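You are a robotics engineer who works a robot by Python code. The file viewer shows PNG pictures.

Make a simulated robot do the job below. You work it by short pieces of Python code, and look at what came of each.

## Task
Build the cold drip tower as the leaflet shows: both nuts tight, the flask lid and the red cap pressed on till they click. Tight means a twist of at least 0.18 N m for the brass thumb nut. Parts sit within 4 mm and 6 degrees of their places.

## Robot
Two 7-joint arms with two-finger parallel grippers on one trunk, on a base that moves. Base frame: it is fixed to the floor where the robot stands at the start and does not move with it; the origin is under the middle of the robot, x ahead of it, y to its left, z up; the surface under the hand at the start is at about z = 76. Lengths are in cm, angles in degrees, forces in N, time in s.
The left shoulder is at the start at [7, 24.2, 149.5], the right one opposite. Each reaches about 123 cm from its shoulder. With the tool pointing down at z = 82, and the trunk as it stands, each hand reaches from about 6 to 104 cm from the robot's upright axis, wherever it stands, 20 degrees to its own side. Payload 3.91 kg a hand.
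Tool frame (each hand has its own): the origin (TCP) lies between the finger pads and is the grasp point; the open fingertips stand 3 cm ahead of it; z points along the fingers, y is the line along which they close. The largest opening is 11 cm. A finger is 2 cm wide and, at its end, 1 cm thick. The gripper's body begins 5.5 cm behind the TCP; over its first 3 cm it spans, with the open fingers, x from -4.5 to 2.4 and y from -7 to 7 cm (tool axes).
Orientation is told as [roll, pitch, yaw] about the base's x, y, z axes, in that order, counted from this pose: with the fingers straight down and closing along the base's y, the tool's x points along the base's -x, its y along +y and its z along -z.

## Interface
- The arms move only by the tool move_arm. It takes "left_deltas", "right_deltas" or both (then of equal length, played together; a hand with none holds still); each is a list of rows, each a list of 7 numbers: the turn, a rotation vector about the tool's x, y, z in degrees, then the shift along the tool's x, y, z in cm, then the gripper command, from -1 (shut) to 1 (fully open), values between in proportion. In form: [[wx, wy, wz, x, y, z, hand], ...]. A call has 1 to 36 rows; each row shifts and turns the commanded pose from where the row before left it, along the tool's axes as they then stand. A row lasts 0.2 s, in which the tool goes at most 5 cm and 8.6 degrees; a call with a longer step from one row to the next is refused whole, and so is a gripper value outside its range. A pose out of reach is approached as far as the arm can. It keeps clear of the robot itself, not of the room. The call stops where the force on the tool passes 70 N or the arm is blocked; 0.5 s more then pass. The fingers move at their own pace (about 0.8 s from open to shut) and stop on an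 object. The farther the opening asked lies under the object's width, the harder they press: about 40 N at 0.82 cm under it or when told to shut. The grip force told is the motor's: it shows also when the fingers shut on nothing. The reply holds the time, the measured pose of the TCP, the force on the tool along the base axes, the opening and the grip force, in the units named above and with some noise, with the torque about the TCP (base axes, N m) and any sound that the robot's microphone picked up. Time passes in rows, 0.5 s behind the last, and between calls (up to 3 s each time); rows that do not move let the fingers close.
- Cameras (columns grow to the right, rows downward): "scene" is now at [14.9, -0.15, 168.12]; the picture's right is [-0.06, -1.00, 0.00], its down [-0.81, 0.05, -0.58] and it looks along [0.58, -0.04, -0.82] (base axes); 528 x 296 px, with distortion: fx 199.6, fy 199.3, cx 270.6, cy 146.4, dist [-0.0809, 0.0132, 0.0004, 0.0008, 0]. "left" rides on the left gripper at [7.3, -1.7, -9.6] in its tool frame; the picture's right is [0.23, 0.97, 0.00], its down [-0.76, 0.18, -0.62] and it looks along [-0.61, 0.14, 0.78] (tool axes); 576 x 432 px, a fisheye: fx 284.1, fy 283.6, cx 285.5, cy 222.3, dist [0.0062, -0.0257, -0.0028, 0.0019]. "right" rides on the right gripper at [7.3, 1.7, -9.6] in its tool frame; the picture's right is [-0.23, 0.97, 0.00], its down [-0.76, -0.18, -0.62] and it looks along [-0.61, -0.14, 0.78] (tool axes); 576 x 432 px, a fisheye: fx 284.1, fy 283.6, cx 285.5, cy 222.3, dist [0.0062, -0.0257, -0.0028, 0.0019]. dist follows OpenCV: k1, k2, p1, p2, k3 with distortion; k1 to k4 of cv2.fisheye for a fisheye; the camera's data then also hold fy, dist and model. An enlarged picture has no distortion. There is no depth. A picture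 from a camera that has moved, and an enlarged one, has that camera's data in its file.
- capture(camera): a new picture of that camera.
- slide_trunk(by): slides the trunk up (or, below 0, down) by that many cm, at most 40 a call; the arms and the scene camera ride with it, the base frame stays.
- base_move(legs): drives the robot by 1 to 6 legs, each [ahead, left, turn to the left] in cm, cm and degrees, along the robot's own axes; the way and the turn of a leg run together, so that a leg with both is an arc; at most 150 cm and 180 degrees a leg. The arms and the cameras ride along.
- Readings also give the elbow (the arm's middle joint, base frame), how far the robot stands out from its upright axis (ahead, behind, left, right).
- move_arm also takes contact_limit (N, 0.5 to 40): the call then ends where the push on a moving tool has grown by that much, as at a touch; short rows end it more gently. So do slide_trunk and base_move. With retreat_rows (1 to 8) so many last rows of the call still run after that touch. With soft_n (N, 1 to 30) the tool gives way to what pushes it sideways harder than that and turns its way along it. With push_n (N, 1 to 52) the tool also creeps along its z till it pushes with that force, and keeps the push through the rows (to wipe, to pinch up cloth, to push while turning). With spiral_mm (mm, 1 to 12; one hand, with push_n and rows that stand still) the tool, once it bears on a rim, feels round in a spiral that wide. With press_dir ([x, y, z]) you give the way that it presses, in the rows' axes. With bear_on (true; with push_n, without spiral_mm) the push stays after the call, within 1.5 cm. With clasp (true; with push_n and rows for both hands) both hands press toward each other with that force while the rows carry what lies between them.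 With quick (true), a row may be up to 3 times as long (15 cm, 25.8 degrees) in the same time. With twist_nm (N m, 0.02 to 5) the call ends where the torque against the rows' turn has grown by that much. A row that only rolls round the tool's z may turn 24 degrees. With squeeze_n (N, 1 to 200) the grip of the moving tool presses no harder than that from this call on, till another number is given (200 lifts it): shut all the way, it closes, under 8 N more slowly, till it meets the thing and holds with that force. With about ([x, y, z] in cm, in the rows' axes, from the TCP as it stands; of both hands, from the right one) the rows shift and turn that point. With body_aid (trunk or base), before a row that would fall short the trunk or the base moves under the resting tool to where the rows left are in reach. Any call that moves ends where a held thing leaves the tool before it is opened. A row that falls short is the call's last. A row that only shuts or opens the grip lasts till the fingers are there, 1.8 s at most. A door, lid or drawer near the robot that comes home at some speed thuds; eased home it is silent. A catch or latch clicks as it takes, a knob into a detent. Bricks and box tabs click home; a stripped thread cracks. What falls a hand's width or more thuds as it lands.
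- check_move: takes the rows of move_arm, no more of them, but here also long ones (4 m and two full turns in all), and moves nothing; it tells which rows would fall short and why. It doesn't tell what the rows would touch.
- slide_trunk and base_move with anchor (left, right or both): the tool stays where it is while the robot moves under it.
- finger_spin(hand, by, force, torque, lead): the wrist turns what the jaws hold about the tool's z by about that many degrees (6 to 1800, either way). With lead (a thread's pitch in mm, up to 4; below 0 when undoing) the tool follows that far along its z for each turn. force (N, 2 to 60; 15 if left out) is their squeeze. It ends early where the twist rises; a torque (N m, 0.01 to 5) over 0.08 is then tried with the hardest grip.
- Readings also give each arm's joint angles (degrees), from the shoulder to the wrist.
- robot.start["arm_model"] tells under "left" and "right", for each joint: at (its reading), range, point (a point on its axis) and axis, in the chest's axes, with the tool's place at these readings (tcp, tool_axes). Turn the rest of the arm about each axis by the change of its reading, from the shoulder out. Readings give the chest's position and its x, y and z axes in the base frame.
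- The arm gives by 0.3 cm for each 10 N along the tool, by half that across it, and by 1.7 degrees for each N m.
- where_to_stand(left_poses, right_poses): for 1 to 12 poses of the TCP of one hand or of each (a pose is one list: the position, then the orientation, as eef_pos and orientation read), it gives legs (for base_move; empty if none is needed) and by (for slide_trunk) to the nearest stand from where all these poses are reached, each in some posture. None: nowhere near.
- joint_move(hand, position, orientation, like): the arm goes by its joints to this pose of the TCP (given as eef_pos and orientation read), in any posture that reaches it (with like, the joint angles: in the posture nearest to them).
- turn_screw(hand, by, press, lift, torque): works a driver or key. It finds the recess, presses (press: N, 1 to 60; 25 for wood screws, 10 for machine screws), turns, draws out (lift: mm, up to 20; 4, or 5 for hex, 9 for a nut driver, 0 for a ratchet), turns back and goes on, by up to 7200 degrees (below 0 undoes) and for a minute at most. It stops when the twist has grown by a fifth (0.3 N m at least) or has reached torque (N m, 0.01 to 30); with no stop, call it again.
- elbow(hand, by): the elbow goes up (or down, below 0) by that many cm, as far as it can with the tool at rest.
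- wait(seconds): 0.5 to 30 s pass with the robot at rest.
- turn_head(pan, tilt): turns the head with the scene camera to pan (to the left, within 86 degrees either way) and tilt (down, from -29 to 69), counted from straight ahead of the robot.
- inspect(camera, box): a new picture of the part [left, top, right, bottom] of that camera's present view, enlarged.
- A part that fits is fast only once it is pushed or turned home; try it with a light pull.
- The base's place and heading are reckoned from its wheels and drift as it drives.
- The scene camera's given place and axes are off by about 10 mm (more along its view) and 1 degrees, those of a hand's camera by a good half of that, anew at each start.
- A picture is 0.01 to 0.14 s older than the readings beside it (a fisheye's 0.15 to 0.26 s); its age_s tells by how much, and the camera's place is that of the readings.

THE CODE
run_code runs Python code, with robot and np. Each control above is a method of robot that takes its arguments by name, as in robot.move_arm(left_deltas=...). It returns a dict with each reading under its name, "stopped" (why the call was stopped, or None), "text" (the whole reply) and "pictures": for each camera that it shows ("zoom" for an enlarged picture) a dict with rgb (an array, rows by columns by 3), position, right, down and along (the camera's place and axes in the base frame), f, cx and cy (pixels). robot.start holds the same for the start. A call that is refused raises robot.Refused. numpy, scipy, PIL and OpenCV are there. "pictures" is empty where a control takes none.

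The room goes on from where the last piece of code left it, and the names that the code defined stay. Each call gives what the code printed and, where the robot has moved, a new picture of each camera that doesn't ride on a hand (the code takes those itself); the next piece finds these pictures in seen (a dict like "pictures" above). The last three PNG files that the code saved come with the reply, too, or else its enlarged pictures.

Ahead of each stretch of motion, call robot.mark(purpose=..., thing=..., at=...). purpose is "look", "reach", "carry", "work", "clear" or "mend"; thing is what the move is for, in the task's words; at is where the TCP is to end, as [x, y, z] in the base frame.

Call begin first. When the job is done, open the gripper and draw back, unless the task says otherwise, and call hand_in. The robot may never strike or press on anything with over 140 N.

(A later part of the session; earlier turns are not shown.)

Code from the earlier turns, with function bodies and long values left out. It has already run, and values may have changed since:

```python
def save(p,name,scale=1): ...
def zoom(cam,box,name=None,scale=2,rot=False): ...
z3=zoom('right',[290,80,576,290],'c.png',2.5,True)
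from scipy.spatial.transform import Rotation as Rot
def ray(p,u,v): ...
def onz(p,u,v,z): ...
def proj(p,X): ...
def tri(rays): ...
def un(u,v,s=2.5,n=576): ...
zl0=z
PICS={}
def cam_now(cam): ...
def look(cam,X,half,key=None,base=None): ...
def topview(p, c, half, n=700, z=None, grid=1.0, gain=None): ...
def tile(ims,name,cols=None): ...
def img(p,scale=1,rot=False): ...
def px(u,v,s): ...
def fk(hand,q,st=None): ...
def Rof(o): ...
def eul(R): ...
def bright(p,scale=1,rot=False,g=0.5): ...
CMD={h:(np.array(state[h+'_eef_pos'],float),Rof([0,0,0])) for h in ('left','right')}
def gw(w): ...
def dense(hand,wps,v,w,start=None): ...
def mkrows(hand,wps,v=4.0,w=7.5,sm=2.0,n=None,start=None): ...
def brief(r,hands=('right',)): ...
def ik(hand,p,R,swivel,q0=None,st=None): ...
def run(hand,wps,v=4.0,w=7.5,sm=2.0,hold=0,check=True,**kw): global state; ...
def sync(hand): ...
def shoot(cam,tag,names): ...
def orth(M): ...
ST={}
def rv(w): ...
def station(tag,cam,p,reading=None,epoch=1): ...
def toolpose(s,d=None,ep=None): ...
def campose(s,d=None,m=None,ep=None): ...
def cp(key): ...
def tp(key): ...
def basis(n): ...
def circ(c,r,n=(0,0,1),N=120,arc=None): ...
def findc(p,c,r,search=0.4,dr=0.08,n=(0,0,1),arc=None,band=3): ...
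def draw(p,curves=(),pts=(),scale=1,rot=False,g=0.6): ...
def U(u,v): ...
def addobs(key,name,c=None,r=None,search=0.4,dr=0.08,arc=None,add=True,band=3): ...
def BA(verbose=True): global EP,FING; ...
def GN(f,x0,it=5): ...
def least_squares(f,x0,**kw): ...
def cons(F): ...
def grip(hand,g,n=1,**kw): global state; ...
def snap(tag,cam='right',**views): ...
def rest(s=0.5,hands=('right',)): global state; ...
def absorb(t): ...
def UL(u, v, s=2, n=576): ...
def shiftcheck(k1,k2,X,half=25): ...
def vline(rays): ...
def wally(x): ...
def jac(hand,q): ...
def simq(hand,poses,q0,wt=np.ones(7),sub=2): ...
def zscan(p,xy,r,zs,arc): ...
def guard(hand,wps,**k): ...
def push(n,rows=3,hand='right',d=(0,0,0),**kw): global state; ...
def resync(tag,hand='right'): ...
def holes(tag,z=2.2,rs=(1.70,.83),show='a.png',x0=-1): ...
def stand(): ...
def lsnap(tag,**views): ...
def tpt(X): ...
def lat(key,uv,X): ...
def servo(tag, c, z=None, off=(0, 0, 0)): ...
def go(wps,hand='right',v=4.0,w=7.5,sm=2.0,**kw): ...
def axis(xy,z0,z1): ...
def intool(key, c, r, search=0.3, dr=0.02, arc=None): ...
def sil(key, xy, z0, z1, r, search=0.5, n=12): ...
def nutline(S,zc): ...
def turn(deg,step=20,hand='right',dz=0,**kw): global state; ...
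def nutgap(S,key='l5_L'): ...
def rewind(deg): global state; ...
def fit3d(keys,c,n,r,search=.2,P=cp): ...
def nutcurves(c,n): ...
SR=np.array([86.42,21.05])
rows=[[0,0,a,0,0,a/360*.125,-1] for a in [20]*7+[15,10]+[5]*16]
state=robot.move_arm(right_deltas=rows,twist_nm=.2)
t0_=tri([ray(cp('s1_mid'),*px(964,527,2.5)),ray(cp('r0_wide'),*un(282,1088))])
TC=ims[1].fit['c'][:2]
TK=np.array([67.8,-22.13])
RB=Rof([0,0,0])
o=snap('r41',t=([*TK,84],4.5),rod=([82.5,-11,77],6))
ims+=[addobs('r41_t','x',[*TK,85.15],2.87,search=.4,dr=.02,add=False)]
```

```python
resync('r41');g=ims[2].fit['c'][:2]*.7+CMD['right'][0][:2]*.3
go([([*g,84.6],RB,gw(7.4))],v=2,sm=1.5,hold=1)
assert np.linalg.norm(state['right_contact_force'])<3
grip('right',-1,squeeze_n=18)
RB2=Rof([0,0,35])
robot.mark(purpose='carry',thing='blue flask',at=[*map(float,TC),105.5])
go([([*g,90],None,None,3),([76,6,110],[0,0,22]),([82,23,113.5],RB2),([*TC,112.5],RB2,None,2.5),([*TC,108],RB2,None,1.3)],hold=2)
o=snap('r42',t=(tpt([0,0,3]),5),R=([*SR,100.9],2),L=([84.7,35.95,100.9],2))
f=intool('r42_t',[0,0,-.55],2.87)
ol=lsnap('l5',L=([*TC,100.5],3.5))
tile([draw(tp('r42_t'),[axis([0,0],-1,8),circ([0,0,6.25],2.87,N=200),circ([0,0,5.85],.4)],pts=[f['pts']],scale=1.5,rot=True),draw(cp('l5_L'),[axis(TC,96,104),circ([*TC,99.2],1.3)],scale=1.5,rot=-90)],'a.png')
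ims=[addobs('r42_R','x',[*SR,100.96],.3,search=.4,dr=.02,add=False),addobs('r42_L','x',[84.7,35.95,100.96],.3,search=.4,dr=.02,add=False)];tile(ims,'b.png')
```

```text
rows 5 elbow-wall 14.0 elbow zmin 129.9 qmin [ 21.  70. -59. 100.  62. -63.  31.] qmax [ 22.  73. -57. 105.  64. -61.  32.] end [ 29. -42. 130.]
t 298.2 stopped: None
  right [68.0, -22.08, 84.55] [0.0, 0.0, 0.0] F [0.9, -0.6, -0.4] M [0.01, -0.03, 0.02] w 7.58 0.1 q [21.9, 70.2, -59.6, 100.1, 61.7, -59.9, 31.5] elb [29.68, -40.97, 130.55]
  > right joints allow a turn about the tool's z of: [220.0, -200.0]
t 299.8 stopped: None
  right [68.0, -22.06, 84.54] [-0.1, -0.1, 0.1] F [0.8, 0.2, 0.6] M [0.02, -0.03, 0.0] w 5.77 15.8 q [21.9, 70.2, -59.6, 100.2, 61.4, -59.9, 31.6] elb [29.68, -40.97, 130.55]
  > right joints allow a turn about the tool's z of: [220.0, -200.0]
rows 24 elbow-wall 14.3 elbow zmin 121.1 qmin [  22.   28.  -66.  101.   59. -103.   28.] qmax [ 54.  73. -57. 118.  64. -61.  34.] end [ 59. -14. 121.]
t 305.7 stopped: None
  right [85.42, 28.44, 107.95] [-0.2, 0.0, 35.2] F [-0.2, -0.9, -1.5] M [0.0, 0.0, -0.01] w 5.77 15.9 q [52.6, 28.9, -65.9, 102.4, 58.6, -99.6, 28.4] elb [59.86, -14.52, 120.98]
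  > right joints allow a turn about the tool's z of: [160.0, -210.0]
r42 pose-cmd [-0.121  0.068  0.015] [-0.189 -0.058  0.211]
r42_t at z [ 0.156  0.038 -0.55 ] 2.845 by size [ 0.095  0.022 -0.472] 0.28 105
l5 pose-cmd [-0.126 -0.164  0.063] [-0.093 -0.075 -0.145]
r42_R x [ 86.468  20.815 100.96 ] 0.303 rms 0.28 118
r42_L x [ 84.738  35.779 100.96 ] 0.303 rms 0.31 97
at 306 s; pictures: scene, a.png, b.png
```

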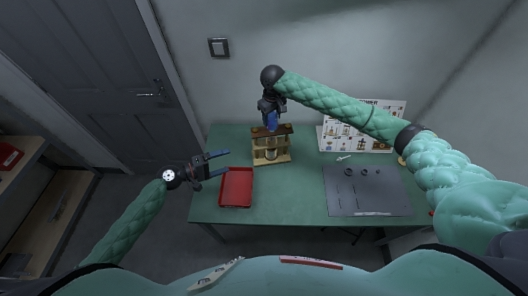

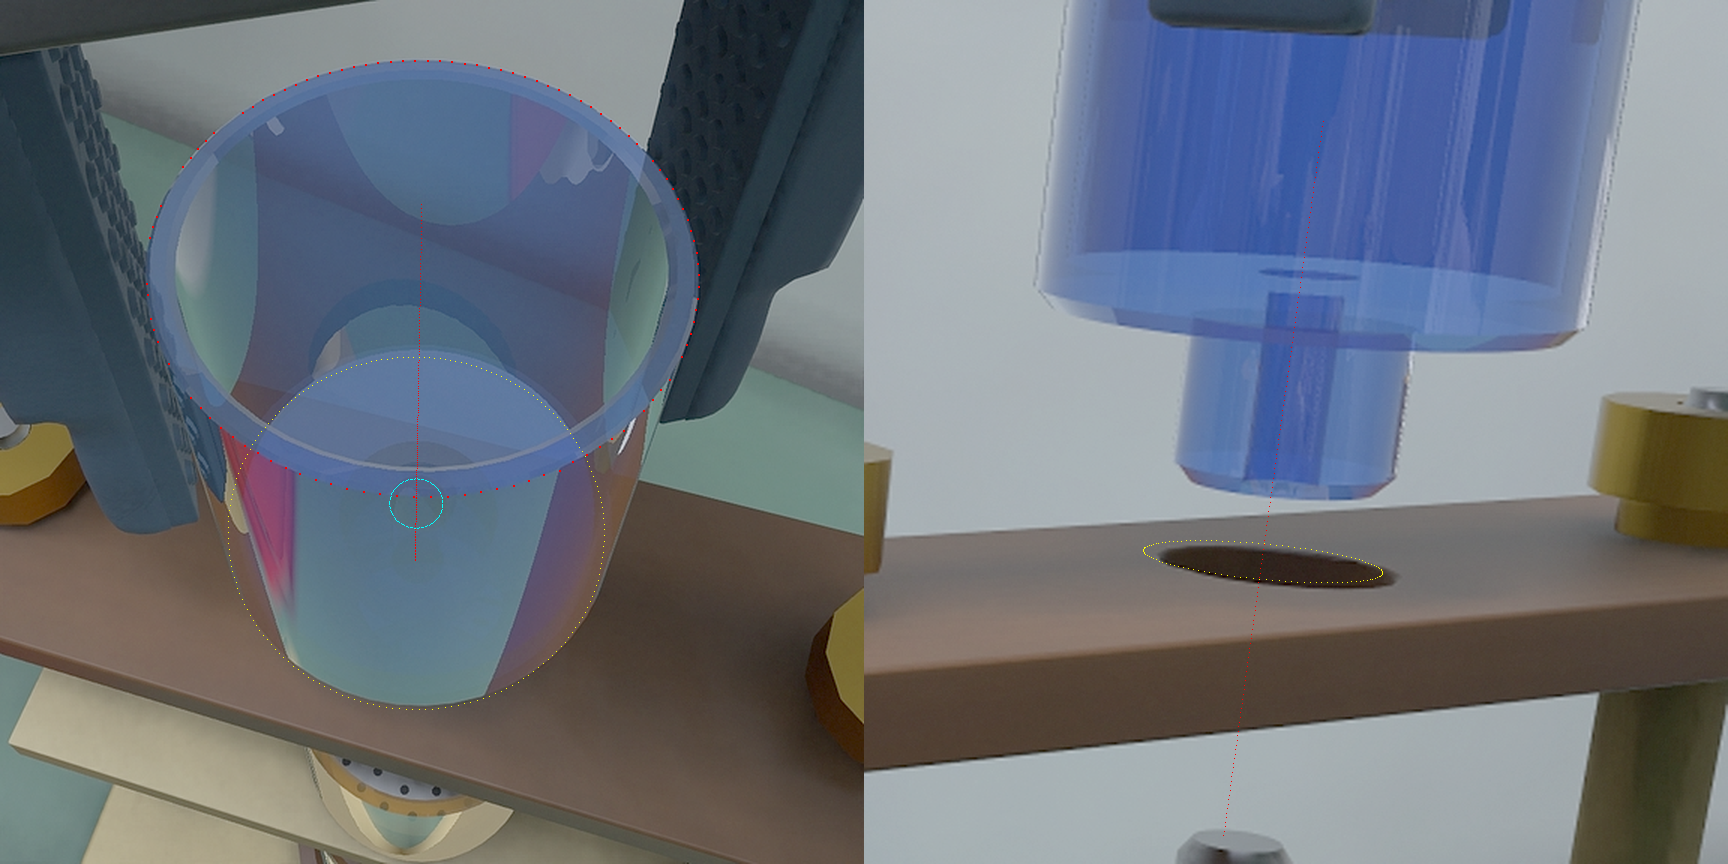

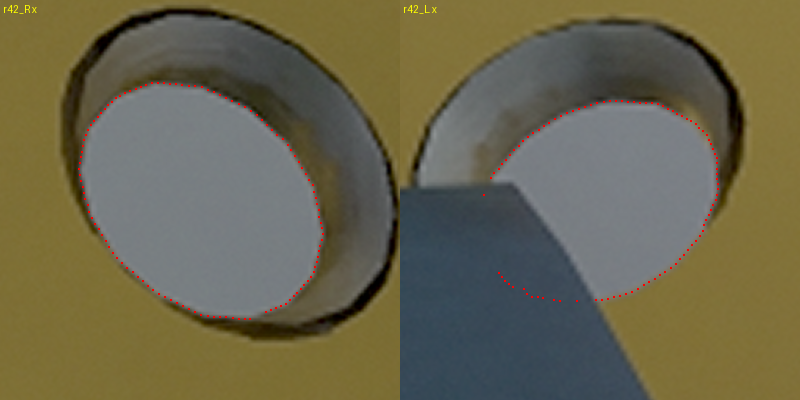

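```python
tg=TC+[.14,-.08]
go([([*tg,107.3],),([*tg,105.0],)],v=.27,sm=.01,contact_limit=6)
ol=lsnap('l5',L=([*TC,101.5],5))
tile([draw(cp('l5_L'),scale=1.5,rot=-90)],'a.png')
# the valve rod, from earlier pictures
a_=tri([ray(cp('r2_rod'),*U(727,305)),ray(cp('r0_rod'),*U(1361,884)),ray(cp('r41_rod'),*un(867-748,483,1.3))]);b_=tri([ray(cp('r2_rod'),*U(1090,188)),ray(cp('r0_rod'),*U(1647,731)),ray(cp('r41_rod'),*un(1427-748,302,1.3))])
print(a_,b_,np.linalg.norm(a_[0]-b_[0]))
ax_=(b_[0]-a_[0]);Lr=np.linalg.norm(ax_);ax_/=Lr;print(ax_)
def rodcurves(tip,ax): return [circ(tip,.15,ax),circ(tip+ax*1.9,1.2,ax),circ(tip+ax*2.5,1.2,ax),circ(tip+ax*(Lr-.3),.35,ax),tip+np.linspace(0,Lr,100)[:,None]*ax]
tile([draw(cp(k),rodcurves(a_[0],ax_),scale=1.5,rot=True) for k in ('r2_rod','r0_rod')],'b.png')
for uv in [(820,110),(1110,120)]: print('leaflet foot',onz(cp('r2_rod'),*U(*uv),76.2))
print(tri([ray(cp('s3_corner'),*px(273,333,2)),ray(cp('r0_wide'),*un(657,128))]))
```

```text
rows 12 elbow-wall 45.0 elbow zmin 120.1 qmin [  51.   29.  -67.  100.   58. -100.   27.] qmax [ 53.  29. -66. 102.  59. -98.  28.] end [ 59. -14. 120.]
t 308.9 stopped: stopped in row 12 (right hand): the force on the tool changed by as much as was asked; the commanded pose now lies on the row's line, as far along as the tool got
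  right [85.58, 28.41, 105.26] [-0.2, 0.0, 35.2] F [0.1, 0.2, -0.6] M [-0.01, -0.02, 0.01] w 5.77 15.4 q [51.3, 28.7, -66.7, 100.9, 57.1, -97.7, 27.5] elb [59.14, -14.55, 119.95]
  > right joints allow a turn about the tool's z of: [160.0, -210.0]
  > stopped in row 12 (right hand): the force on the tool changed by as much as was asked; the commanded pose now lies on the row's line, as far along as the tool got
l5 pose-cmd [-0.107 -0.159  0.057] [-0.097 -0.069 -0.146]
(array([80.694, -6.482, 77.622]), [0.0318116948374023, 0.04828507098673322, 0.0778620181882744]) (array([ 84.008, -15.803,  76.343]), [0.023205769527775293, 0.06269489368050672, 0.07700541302720677]) 9.974470420175185
[ 0.332 -0.934 -0.128]
leaflet foot [87.099 -7.347 76.2  ]
leaflet foot [ 86.277 -16.362  76.2  ]
(array([ 98.648, -41.947, 101.507]), [1.092184345594518, 1.0921843455945128])
at 309 s; pictures: scene, a.png, b.png
```

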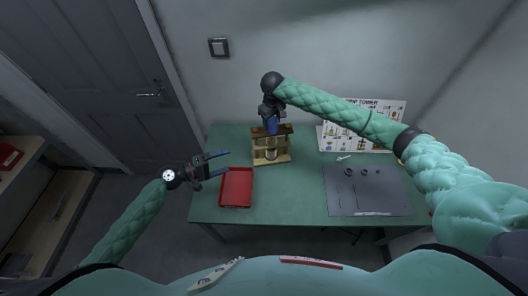

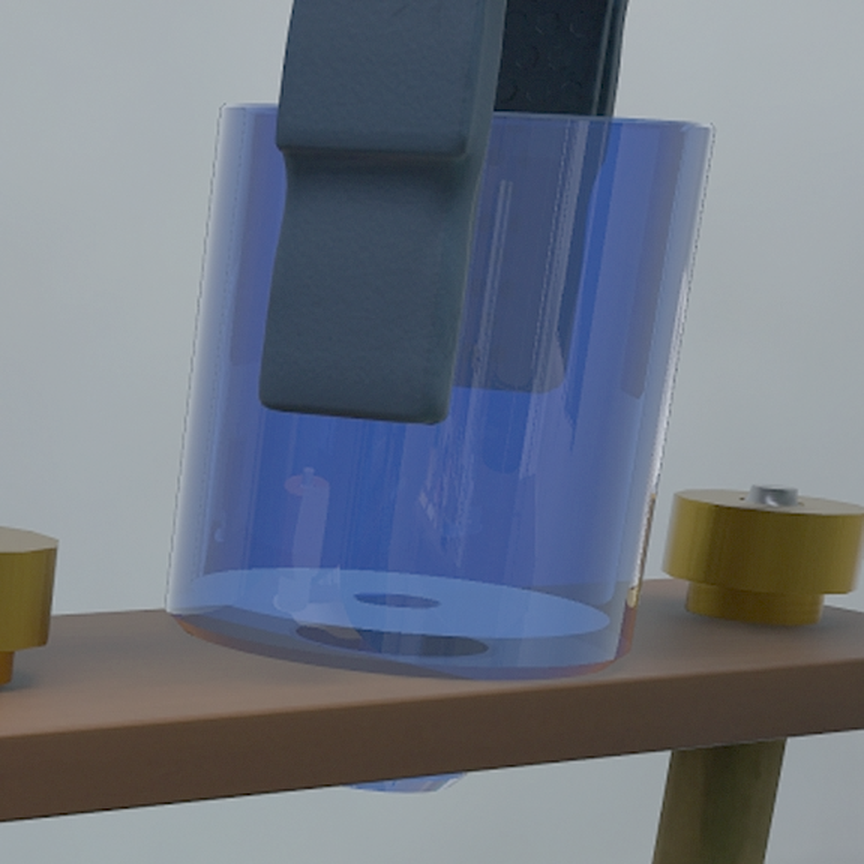

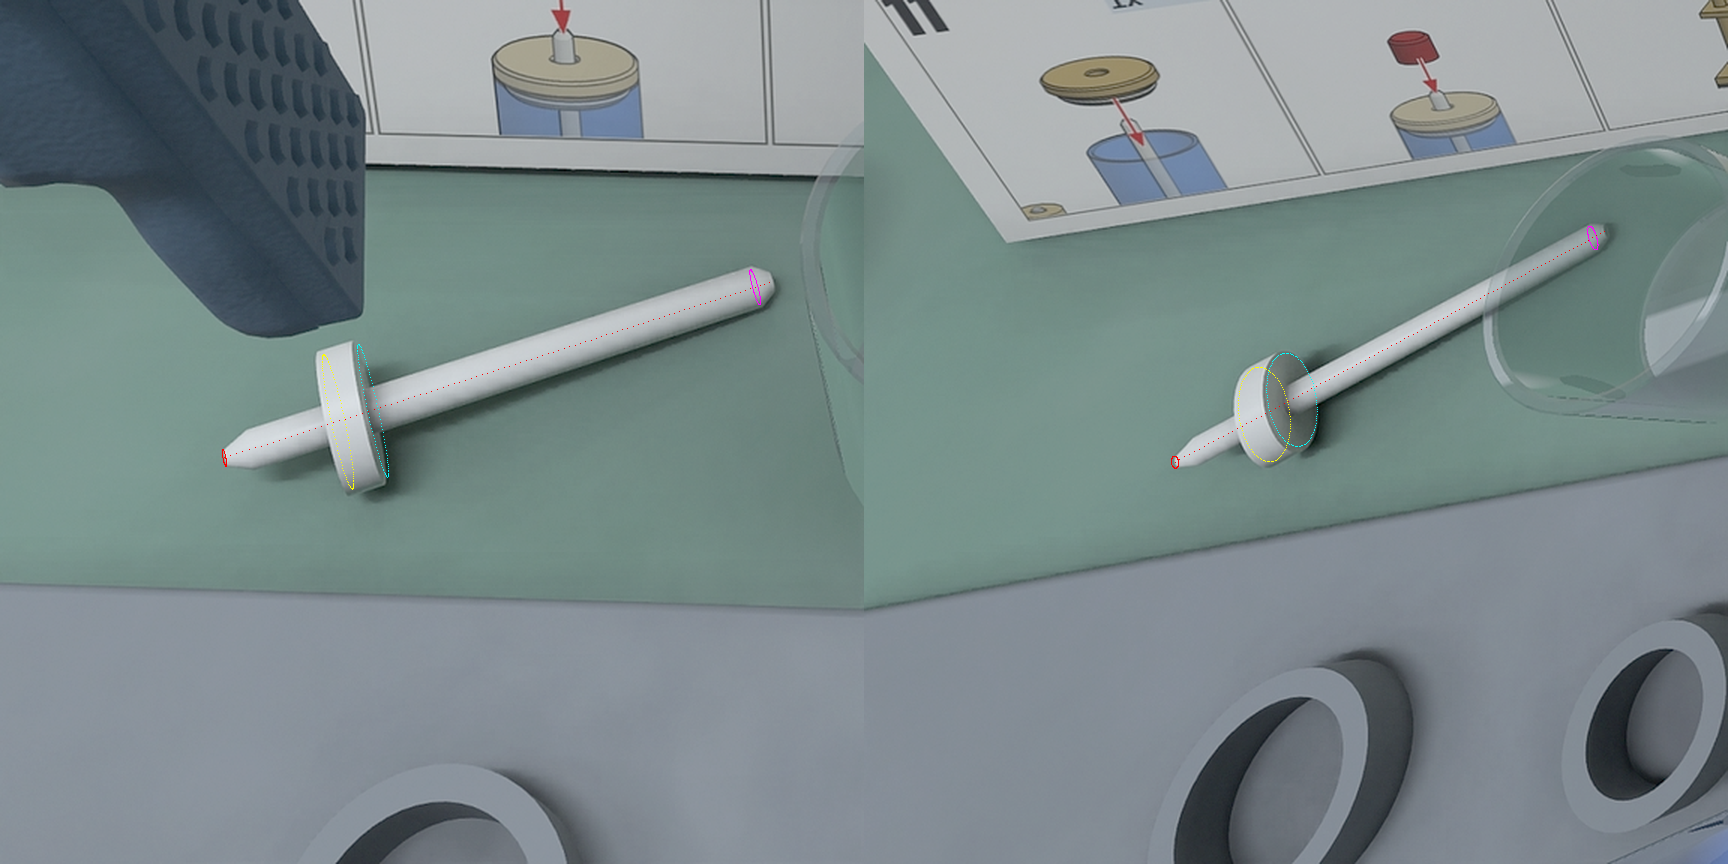

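```python
robot.mark(purpose='clear',thing='blue flask',at=[*map(float,TC),112])
grip('right',gw(8));sync('right')
o=snap('r43',t=(tpt([0,0,2]),5),R=([*SR,100.9],2))
f=intool('r43_t',[0,0,-.55],2.87);P,R=toolpose(ST['r43']);print('flask top',P+R@f['c'],P+R@f['c3'])
i2=addobs('r43_R','x',[*SR,100.96],.3,search=.4,dr=.02,add=False)
ol=lsnap('l7',g=(P+[0,0,6],9));os_=snap('s6','scene',g=(P+[0,0,6],7))
def boxe(x,y,z):
    c=[np.array([a,b,d]) for a in x for b in y for d in z];E=[]
    for i in range(8):
        for j in range(i):
            if (c[i]!=c[j]).sum()==1: E.append(np.linspace(c[i],c[j],40))
    return np.vstack(E)
BOX=[boxe((-2.0,2.0),(-5.8,5.8),(-7.2,-5.5)),boxe((-2.4,2.4),(-6,6),(-10.2,-7.2)),boxe((-4.5,-2.4),(-1.6,1.6),(-10,-6.5))]
tile([draw(cp('l7_g'),[P+b@R.T for b in BOX],scale=2,rot=-90)],'a.png');tile([draw(cp('s6_g'),[P+b@R.T for b in BOX],scale=2.5)],'b.png')
```

```text
t 309.4 stopped: None
  right [85.57, 28.41, 105.23] [-0.2, 0.1, 35.2] F [1.3, -0.7, -0.1] M [0.03, -0.01, -0.03] w 7.96 0.1 q [51.3, 28.6, -66.7, 100.8, 57.1, -97.7, 27.5] elb [59.17, -14.32, 120.01]
  > right joints allow a turn about the tool's z of: [160.0, -210.0]
r43 pose-cmd [-0.013  0.092  0.027] [-0.023  0.031  0.008]
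r43_t at z [ 0.185  0.    -0.55 ] 2.842 by size [ 0.117 -0.017 -0.463] 0.33 107
flask top [ 85.405  28.399 105.807] [ 85.471  28.423 105.72 ]
r43_R x [ 86.443  21.091 100.96 ] 0.302 rms 0.22 119
l7 pose-cmd [-0.127 -0.154  0.057] [-0.093 -0.073 -0.145]
at 309 s; pictures: scene, a.png, b.png
```

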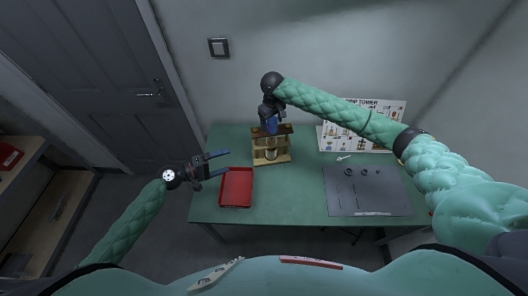

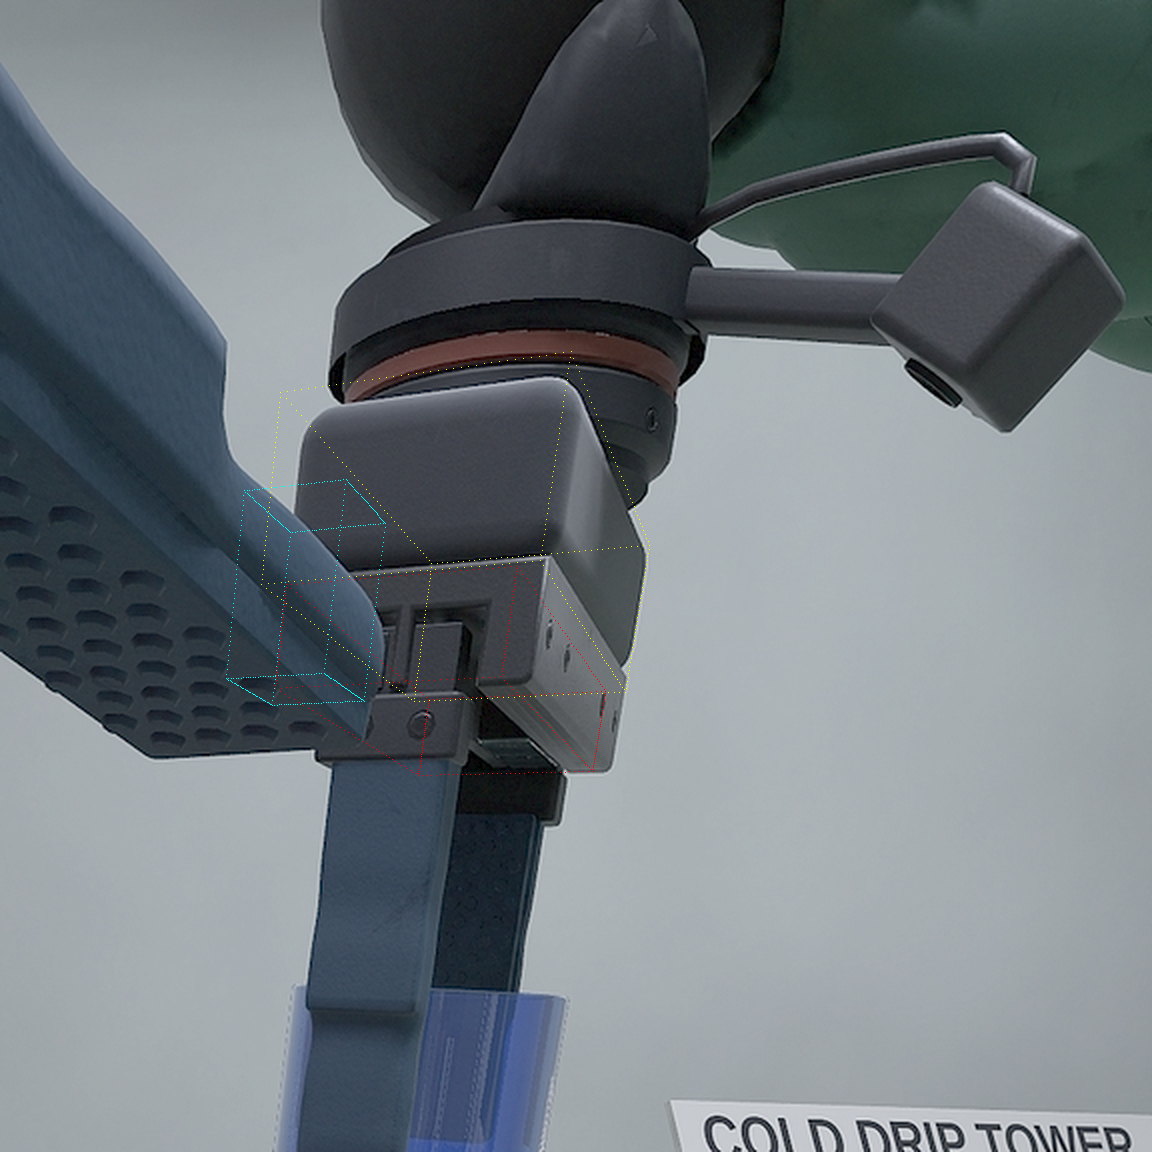

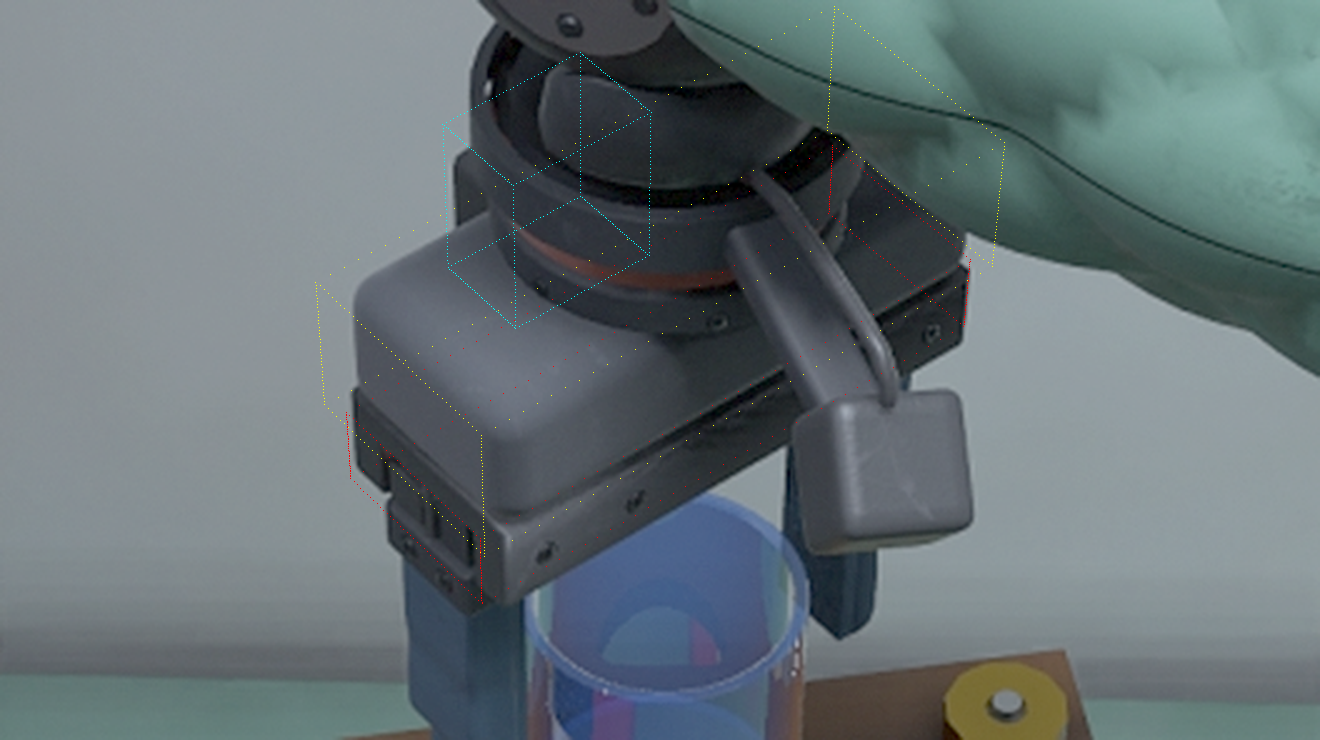

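```python
PICS['r0_z3']=z3;PICS['l0_z']=zl0
TL=tri([ray(cp('l3_studR'),*px(1108-864,324,1.5)),ray(cp('r0_z3'),*un(261,155)),ray(cp('l0_z'),*un(1299,168))])
BL=tri([ray(cp('l3_cup'),*UL(803,636)),ray(cp('r0_rod'),*un(1007-864,242,1.5)),ray(cp('l0_z'),*un(849,694))])
BR=tri([ray(cp('r0_wide'),*un(706,549)),ray(cp('r2_full'),575.5-(1433-806)/1.4,431.5-369/1.4)]);print(TL,BL,BR)
ln=np.cross(TL[0]-BL[0],np.array([-.0875,-.996,0]));ln/=np.linalg.norm(ln);ln*=np.sign(ln[2]);print(ln,(BR[0]-BL[0])@ln)
tip0=a_[0]+[0,0,0];top0=b_[0].copy();top0[2]=76.44;axr=(top0-tip0)/np.linalg.norm(top0-tip0);azr=np.degrees(np.arctan2(axr[1],axr[0]));print(azr,np.degrees(np.arcsin(axr[2])))
BODY=np.vstack([boxe((-2.4,2.4),(-5.6,5.6),(-10,-5.5)),boxe((6.3,10.2),(.3,3.8),(-12.3,-8.6))])
for tl in (4,7,10):
  for ro in (0,4,8):
    R=Rof([0,0,azr+180])@rv([0,-tl,0])@rv([ro,0,0]);gp=top0-axr*1.1;tcp=gp-2.72*R[:,2]
    Fg=boxe((-1,1),(-1.85,1.85),(1,3));Fc=boxe((-1,1),(-1.35,1.35),(1,3))
    print(tl,ro,'zdir',R[:,2],'body-leaflet %.2f'%((tcp+BODY@R.T-BL[0])@ln).min(),'finger-leaflet %.2f'%((tcp+Fg@R.T-BL[0])@ln).min(),'tip z open %.2f closed %.2f'%((tcp+Fg@R.T)[:,2].min(),(tcp+Fc@R.T)[:,2].min()))
```

```text
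(array([102.605,  -0.203, 102.461]), [0.0334667449238641, 0.01920570774080775, 0.017017588708438044]) (array([87.707,  1.003, 76.562]), [0.08214206530744973, 0.0612958962145367, 0.10753737387851266]) (array([ 84.214, -40.717,  76.594]), [0.00524796609460386, 0.005247966094602115])
[-0.863  0.076  0.5  ] -0.1327271075111892
-70.42593277134264 -6.811177560617568
4 0 zdir [-0.023  0.066 -0.998] body-leaflet 0.85 finger-leaflet 0.33 tip z open 76.22 closed 76.22
4 4 zdir [ 0.042  0.089 -0.995] body-leaflet 1.49 finger-leaflet 0.38 tip z open 76.09 closed 76.13
4 8 zdir [ 0.108  0.112 -0.988] body-leaflet 2.13 finger-leaflet 0.44 tip z open 75.97 closed 76.04
7 0 zdir [-0.041  0.115 -0.993] body-leaflet 0.62 finger-leaflet 0.31 tip z open 76.17 closed 76.17
7 4 zdir [ 0.025  0.138 -0.99 ] body-leaflet 1.25 finger-leaflet 0.36 tip z open 76.04 closed 76.08
7 8 zdir [ 0.091  0.16  -0.983] body-leaflet 1.88 finger-leaflet 0.41 tip z open 75.92 closed 75.99
10 0 zdir [-0.058  0.164 -0.985] body-leaflet 0.38 finger-leaflet 0.30 tip z open 76.12 closed 76.12
10 4 zdir [ 0.008  0.187 -0.982] body-leaflet 1.00 finger-leaflet 0.34 tip z open 75.99 closed 76.03
10 8 zdir [ 0.074  0.209 -0.975] body-leaflet 1.62 finger-leaflet 0.39 tip z open 75.87 closed 75.94
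at 309 s; pictures: none, as the robot has not moved
```

```python
FK=np.array([85.5,28.4])
RR=Rof([0,0,azr+180])@rv([0,-8,0])@rv([2.5,0,0]);top0[2]=76.39;axr=(top0-tip0)/np.linalg.norm(top0-tip0)
gp=top0-axr*1.15+RR[:,1]*.1;gr=gp-2.74*RR[:,2];print(gr)
robot.mark(purpose='reach',thing='white valve rod',at=[*map(float,gr)])
p=CMD['right'][0]
go([([*p[:2],111.5],None,None,3),([82,19,112],[0,0,48],gw(7)),([80,-13,93],RR,gw(1.7)),(gr+[-.5,0,7],RR,None,3),(gr+[0,0,3],RR,None,1.5)],hold=2)
o=snap('r44',top=(top0-axr*1.0,2.5),tip=(tip0+axr*1.5,3),w=(top0-axr*4,6))
tile([draw(cp(k),rodcurves(tip0,axr),scale=1.5,rot=True) for k in ('r44_top','r44_w')],'a.png')
```

```text
[ 83.547 -15.16   79.239]
rows 22 elbow-wall 19.6 elbow zmin 120.4 qmin [  39.   29.  -69.   82.   58. -102.  -87.] qmax [ 54.  63. -64. 112.  75. -61.  28.] end [ 41. -34. 125.]
t 315.1 stopped: None
  right [83.65, -15.11, 82.1] [-2.4, -8.1, 109.5] F [0.2, 1.0, -0.4] M [0.0, -0.05, 0.01] w 1.75 0.1 q [39.5, 55.9, -69.6, 81.6, 74.3, -60.7, -87.3] elb [42.46, -34.35, 124.73]
  > right joints allow a turn about the tool's z of: [320.0, -80.0]
r44 pose-cmd [ 0.104  0.097 -0.106] [0.041 0.123 0.026]
at 315 s; pictures: scene, a.png
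```

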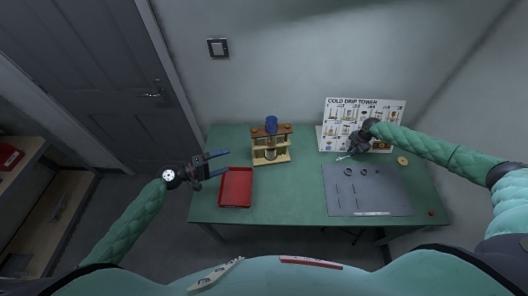

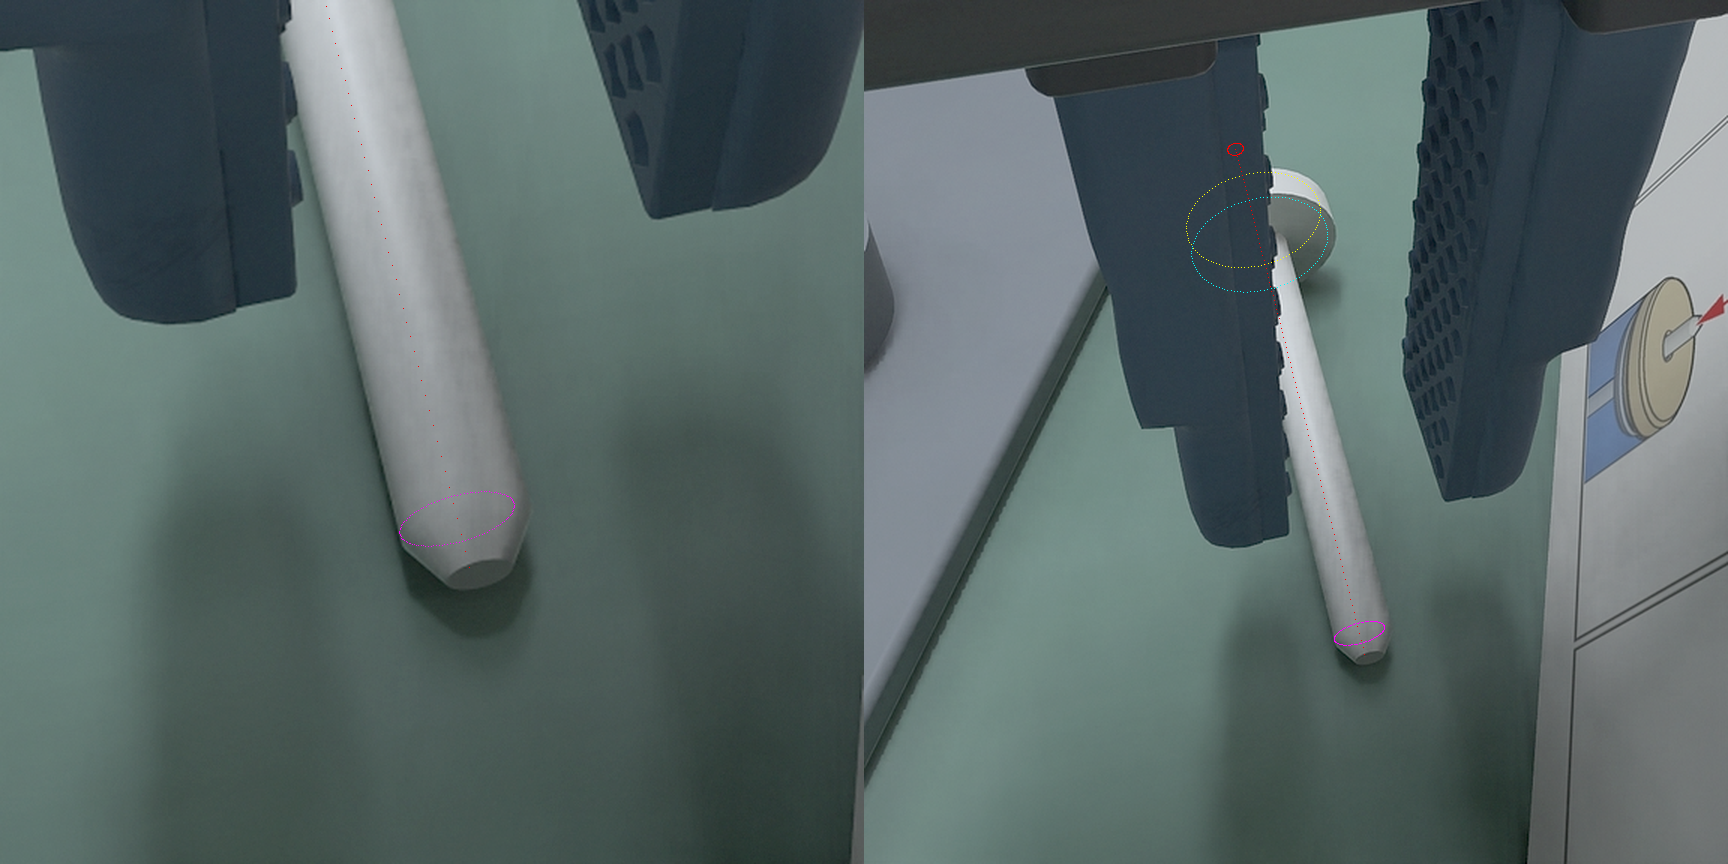

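```python
g=gr[:2]+[-.03,-.08]
go([([*g,79.9],None,None,.5),([*g,79.0],None,None,.13)],sm=.01,contact_limit=3)
o=snap('r45',top=(top0-axr*1.0,2.5),w=(top0-axr*4,6))
ol=lsnap('l7',g=(top0+[0,0,3],7));os_=snap('s6','scene',g=(top0+[0,0,4],7))
tile([draw(cp('r45_top'),rodcurves(tip0,axr),scale=1.5,rot=True),bright(ol[0],1.5).rotate(-90)],'a.png');bright(os_[0],2).save('b.png')
```

```text
rows 12 elbow-wall 23.6 elbow zmin 123.1 qmin [ 39.  54. -70.  78.  74. -61. -89.] qmax [ 40.  55. -70.  81.  74. -59. -87.] end [ 42. -33. 123.]
t 318.1 stopped: stopped in row 12 (right hand): the force on the tool changed by as much as was asked; the commanded pose now lies on the row's line, as far along as the tool got
  right [83.59, -15.08, 79.18] [-2.4, -8.1, 109.5] F [-0.8, 0.2, 0.4] M [0.04, -0.03, 0.03] w 1.75 0.0 q [38.3, 54.0, -69.7, 78.2, 74.0, -59.0, -88.9] elb [42.76, -33.43, 122.98]
  > right joints allow a turn about the tool's z of: [270.0, -80.0]
  > stopped in row 12 (right hand): the force on the tool changed by as much as was asked; the commanded pose now lies on the row's line, as far along as the tool got
r45 pose-cmd [-0.019 -0.011  0.048] [ 0.015  0.056 -0.008]
l7 pose-cmd [-0.073 -0.29   0.208] [ 0.099 -0.055 -0.076]
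at 318 s; pictures: scene, a.png, b.png
```

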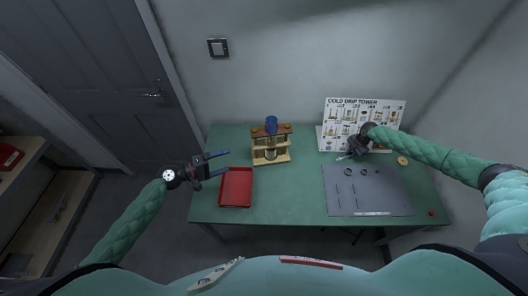

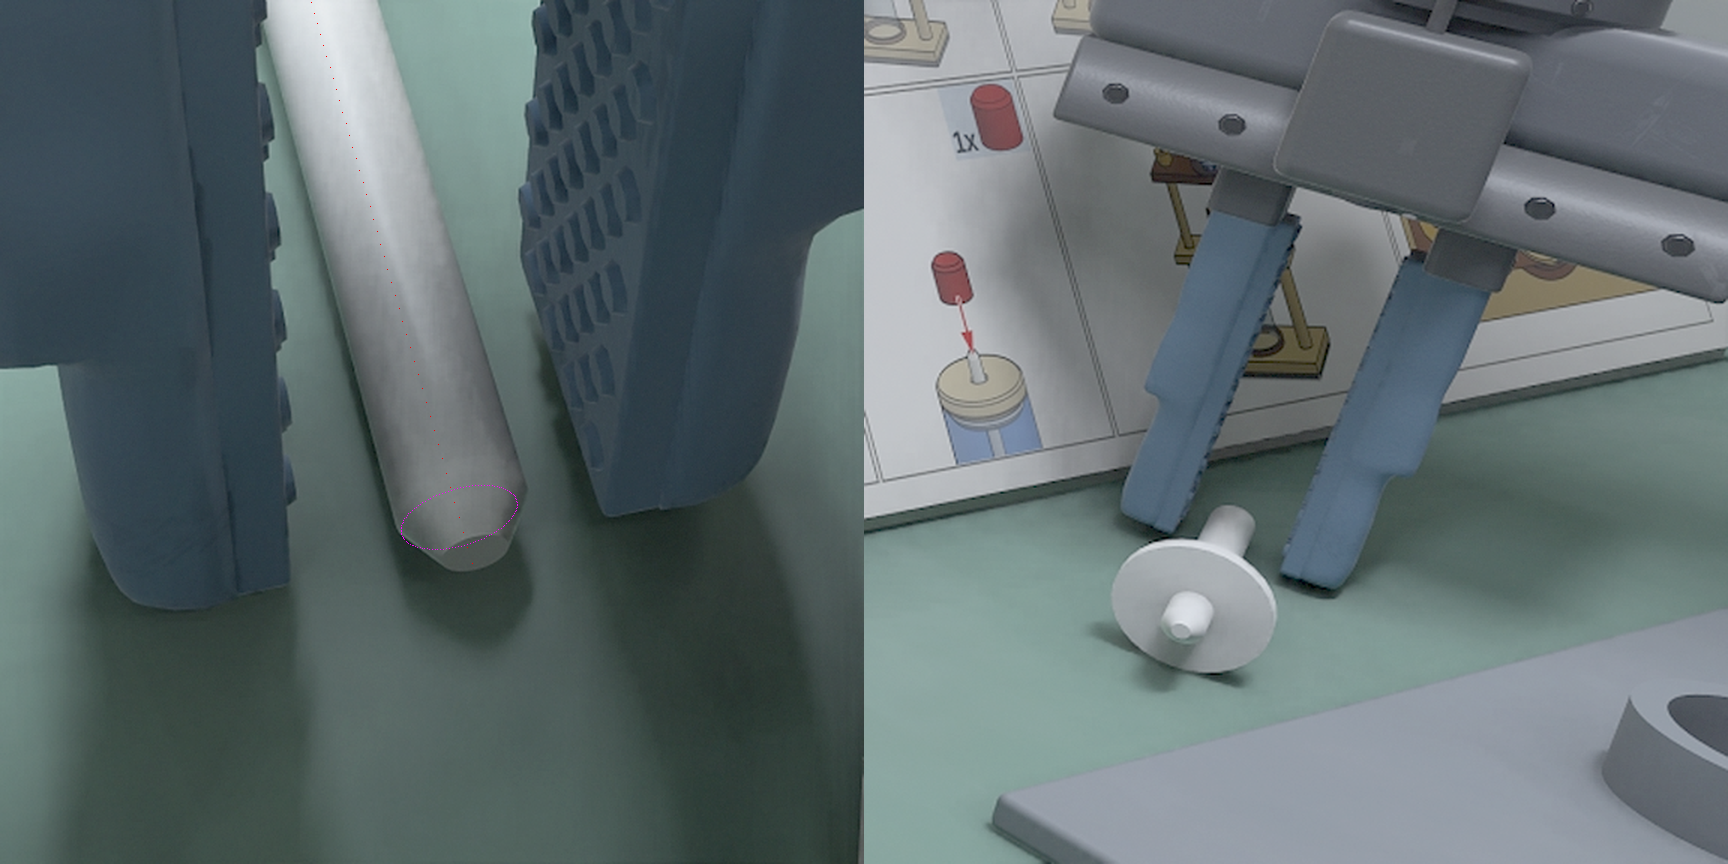

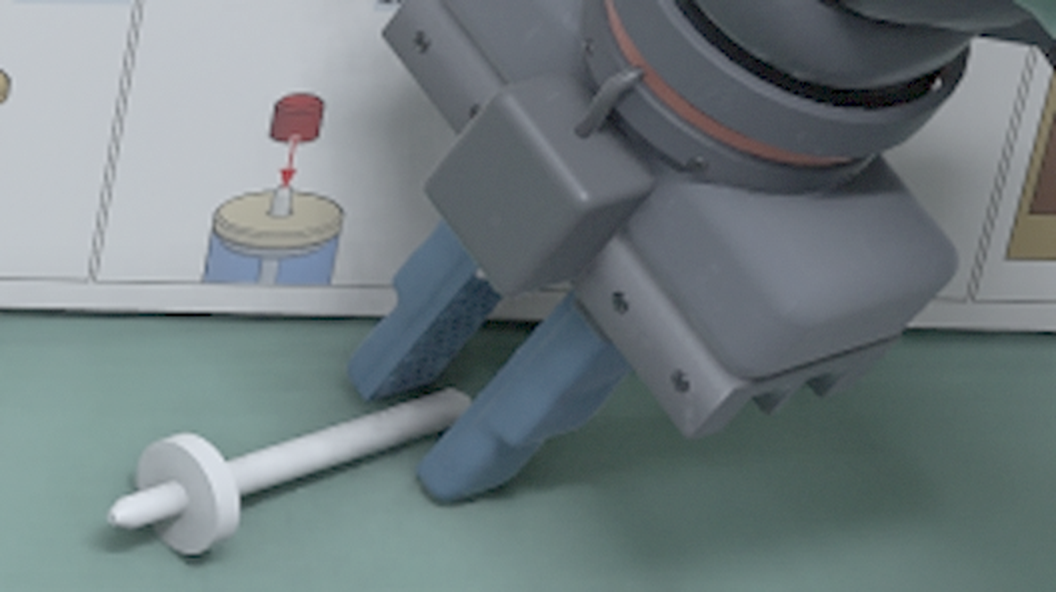

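```python
grip('right',-1,squeeze_n=20);sync('right')
o=snap('r46',top=(top0-axr*1.0,2.5),w=(top0-axr*4,6))
P,R=toolpose(ST['r46']);tipT=R.T@(tip0-P);topT=R.T@(top0-P);print(tipT,topT)
tipT[1]=topT[1]=0;axT=(topT-tipT)/np.linalg.norm(topT-tipT)
tile([draw(tp(k),rodcurves(tipT,axT),scale=1.5,rot=True) for k in ('r46_top','r46_w')],'a.png')
def Rh(az): return Rof([0,0,az])@rv([0,-90,0])
for az in (60,80,100):
    RH=Rh(az);th=np.r_[FK,108]-RH@tipT
    W_=[(P+[-.7,0,4],None,None,2),(P+[-3,3,14],Rof([0,0,105])@rv([0,-25,0])),(th+[-4,-14,1],Rof([0,0,az+5])@rv([0,-80,0])),(th+[0,0,1],RH,None,3),(th-[0,0,10],RH,None,2)]
    guard('right',W_);print(robot.check_move(right_deltas=mkrows('right',W_)[0])['text'])
```

```text
t 319.0 stopped: None
  right [83.6, -15.11, 79.19] [-2.6, -8.3, 109.6] F [0.3, -0.6, 0.1] M [0.02, -0.01, -0.03] w 0.69 18.8 q [38.2, 54.1, -69.6, 78.2, 74.2, -58.9, -89.1] elb [42.23, -33.21, 123.07]
  > right joints allow a turn about the tool's z of: [270.0, -80.0]
r46 pose-cmd [-0.045 -0.039  0.029] [-0.062 -0.023 -0.032]
[-8.801 -0.076  2.894] [ 1.165 -0.086  2.697]
rows 27 elbow-wall 19.5 elbow zmin 101.4 qmin [  10.   27.  -70.   79.   74.  -66. -109.] qmax [ 39.  62. -36. 103. 134. -22. -85.] end [ 31. -14. 101.]
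every row is in reach
rows 25 elbow-wall 19.8 elbow zmin 105.1 qmin [  20.   30.  -70.   78.   74.  -67. -109.] qmax [ 39.  62. -45.  94. 138. -44. -87.] end [ 39. -16. 105.]
every row is in reach
rows 25 elbow-wall 20.0 elbow zmin 107.9 qmin [  30.   27.  -70.   66.   74.  -73. -109.] qmax [ 39.  61. -51.  90. 139. -60. -87.] end [ 46. -14. 108.]
every row is in reach
at 319 s; pictures: scene, a.png
```

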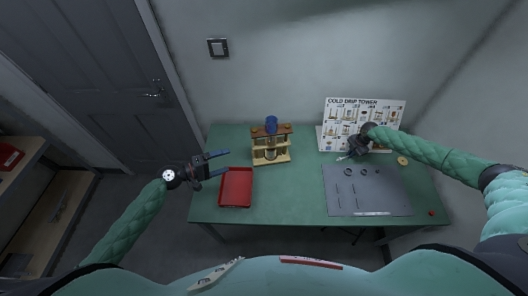

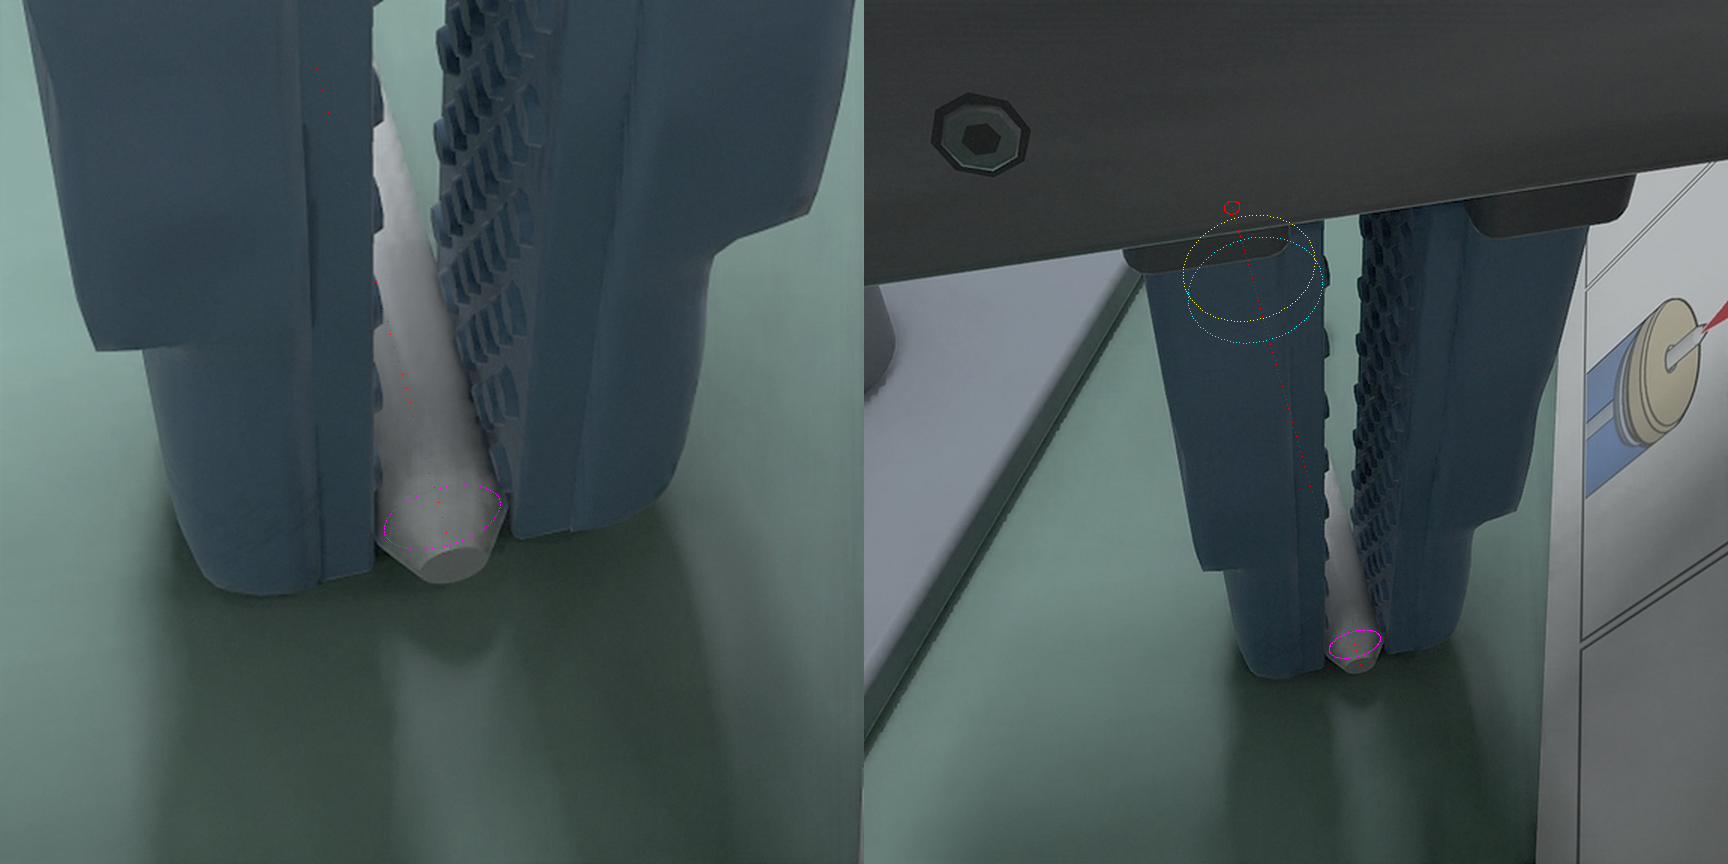

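```python
tl=np.degrees(np.arctan2(-axT[2],axT[0]));print(tl)
def Rh(az,t=None): return Rof([0,0,az+180])@rv([0,90-(tl if t is None else t),0])
def mid(Ra,Rb,s): return Ra@Rot.from_rotvec(Rot.from_matrix(Ra.T@Rb).as_rotvec()*s).as_matrix()
def rodpath(az):
    RH=Rh(az);th=np.r_[FK,107.5]-RH@tipT
    return RH,th,[(P+[-.7,0,4],None,None,2),(P+[-3,3,13],mid(R,RH,.15)),(th+[-2,-12,1],mid(R,RH,.92)),(th+[0,0,1.5],RH,None,3),(th,RH,None,1.5)]
for az in (-15,0,15,30):
    RH,th,W_=rodpath(az);print(az,'rod axis',RH@axT,'z',RH[:,2])
    W2=W_+[(th-[0,0,9.7],)]
    guard('right',W2);print(robot.check_move(right_deltas=mkrows('right',W2)[0])['text'])
    _,ps=mkrows('right',W_);print(' leaflet',min(((p+BODY@Rr.T-BL[0])@ln).min() for p,Rr,_ in ps),'end q',simq('right',ps,state['right_joint angles'])[-1][0].round())
```

```text
1.135620498730469
-15 rod axis [ 0. -0.  1.] z [ 0.966 -0.259 -0.02 ]
rows 25 elbow-wall 19.1 elbow zmin 119.3 qmin [  38.   29.  -97.   79.  -37. -104.  -89.] qmax [ 57.  63. -69. 126.  74. -60. -64.] end [ 58. -15. 119.]
every row is in reach
 leaflet 0.9410039296461848 end q [  57.   30.  -94.  118.  -32. -104.  -86.]
0 rod axis [ 0. -0.  1.] z [ 1.   -0.   -0.02]
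rows 26 elbow-wall 18.7 elbow zmin 117.4 qmin [ 38.  35. -90.  79. -43. -84. -89.] qmax [ 51.  64. -69. 129.  74. -60. -67.] end [ 53. -20. 117.]
every row is in reach
 leaflet 0.9410039296461848 end q [ 51.  37. -87. 121. -36. -84. -89.]
15 rod axis [0. 0. 1.] z [ 0.966  0.259 -0.02 ]
rows 27 elbow-wall 18.2 elbow zmin 116.3 qmin [ 38.  41. -82.  79. -48. -65. -91.] qmax [ 45.  65. -69. 129.  74. -59. -71.] end [ 48. -24. 116.]
every row is in reach
 leaflet 0.9410039296461848 end q [ 45.  42. -80. 123. -37. -62. -90.]
30 rod axis [0. 0. 1.] z [ 0.866  0.5   -0.02 ]
rows 28 elbow-wall 17.5 elbow zmin 114.7 qmin [ 32.  43. -72.  79. -51. -61. -92.] qmax [ 40.  66. -69. 128.  74. -35. -75.] end [ 42. -26. 115.]
every row is in reach
 leaflet 0.9410039296461848 end q [ 40.  46. -72. 122. -37. -40. -92.]
at 319 s; pictures: scene
```

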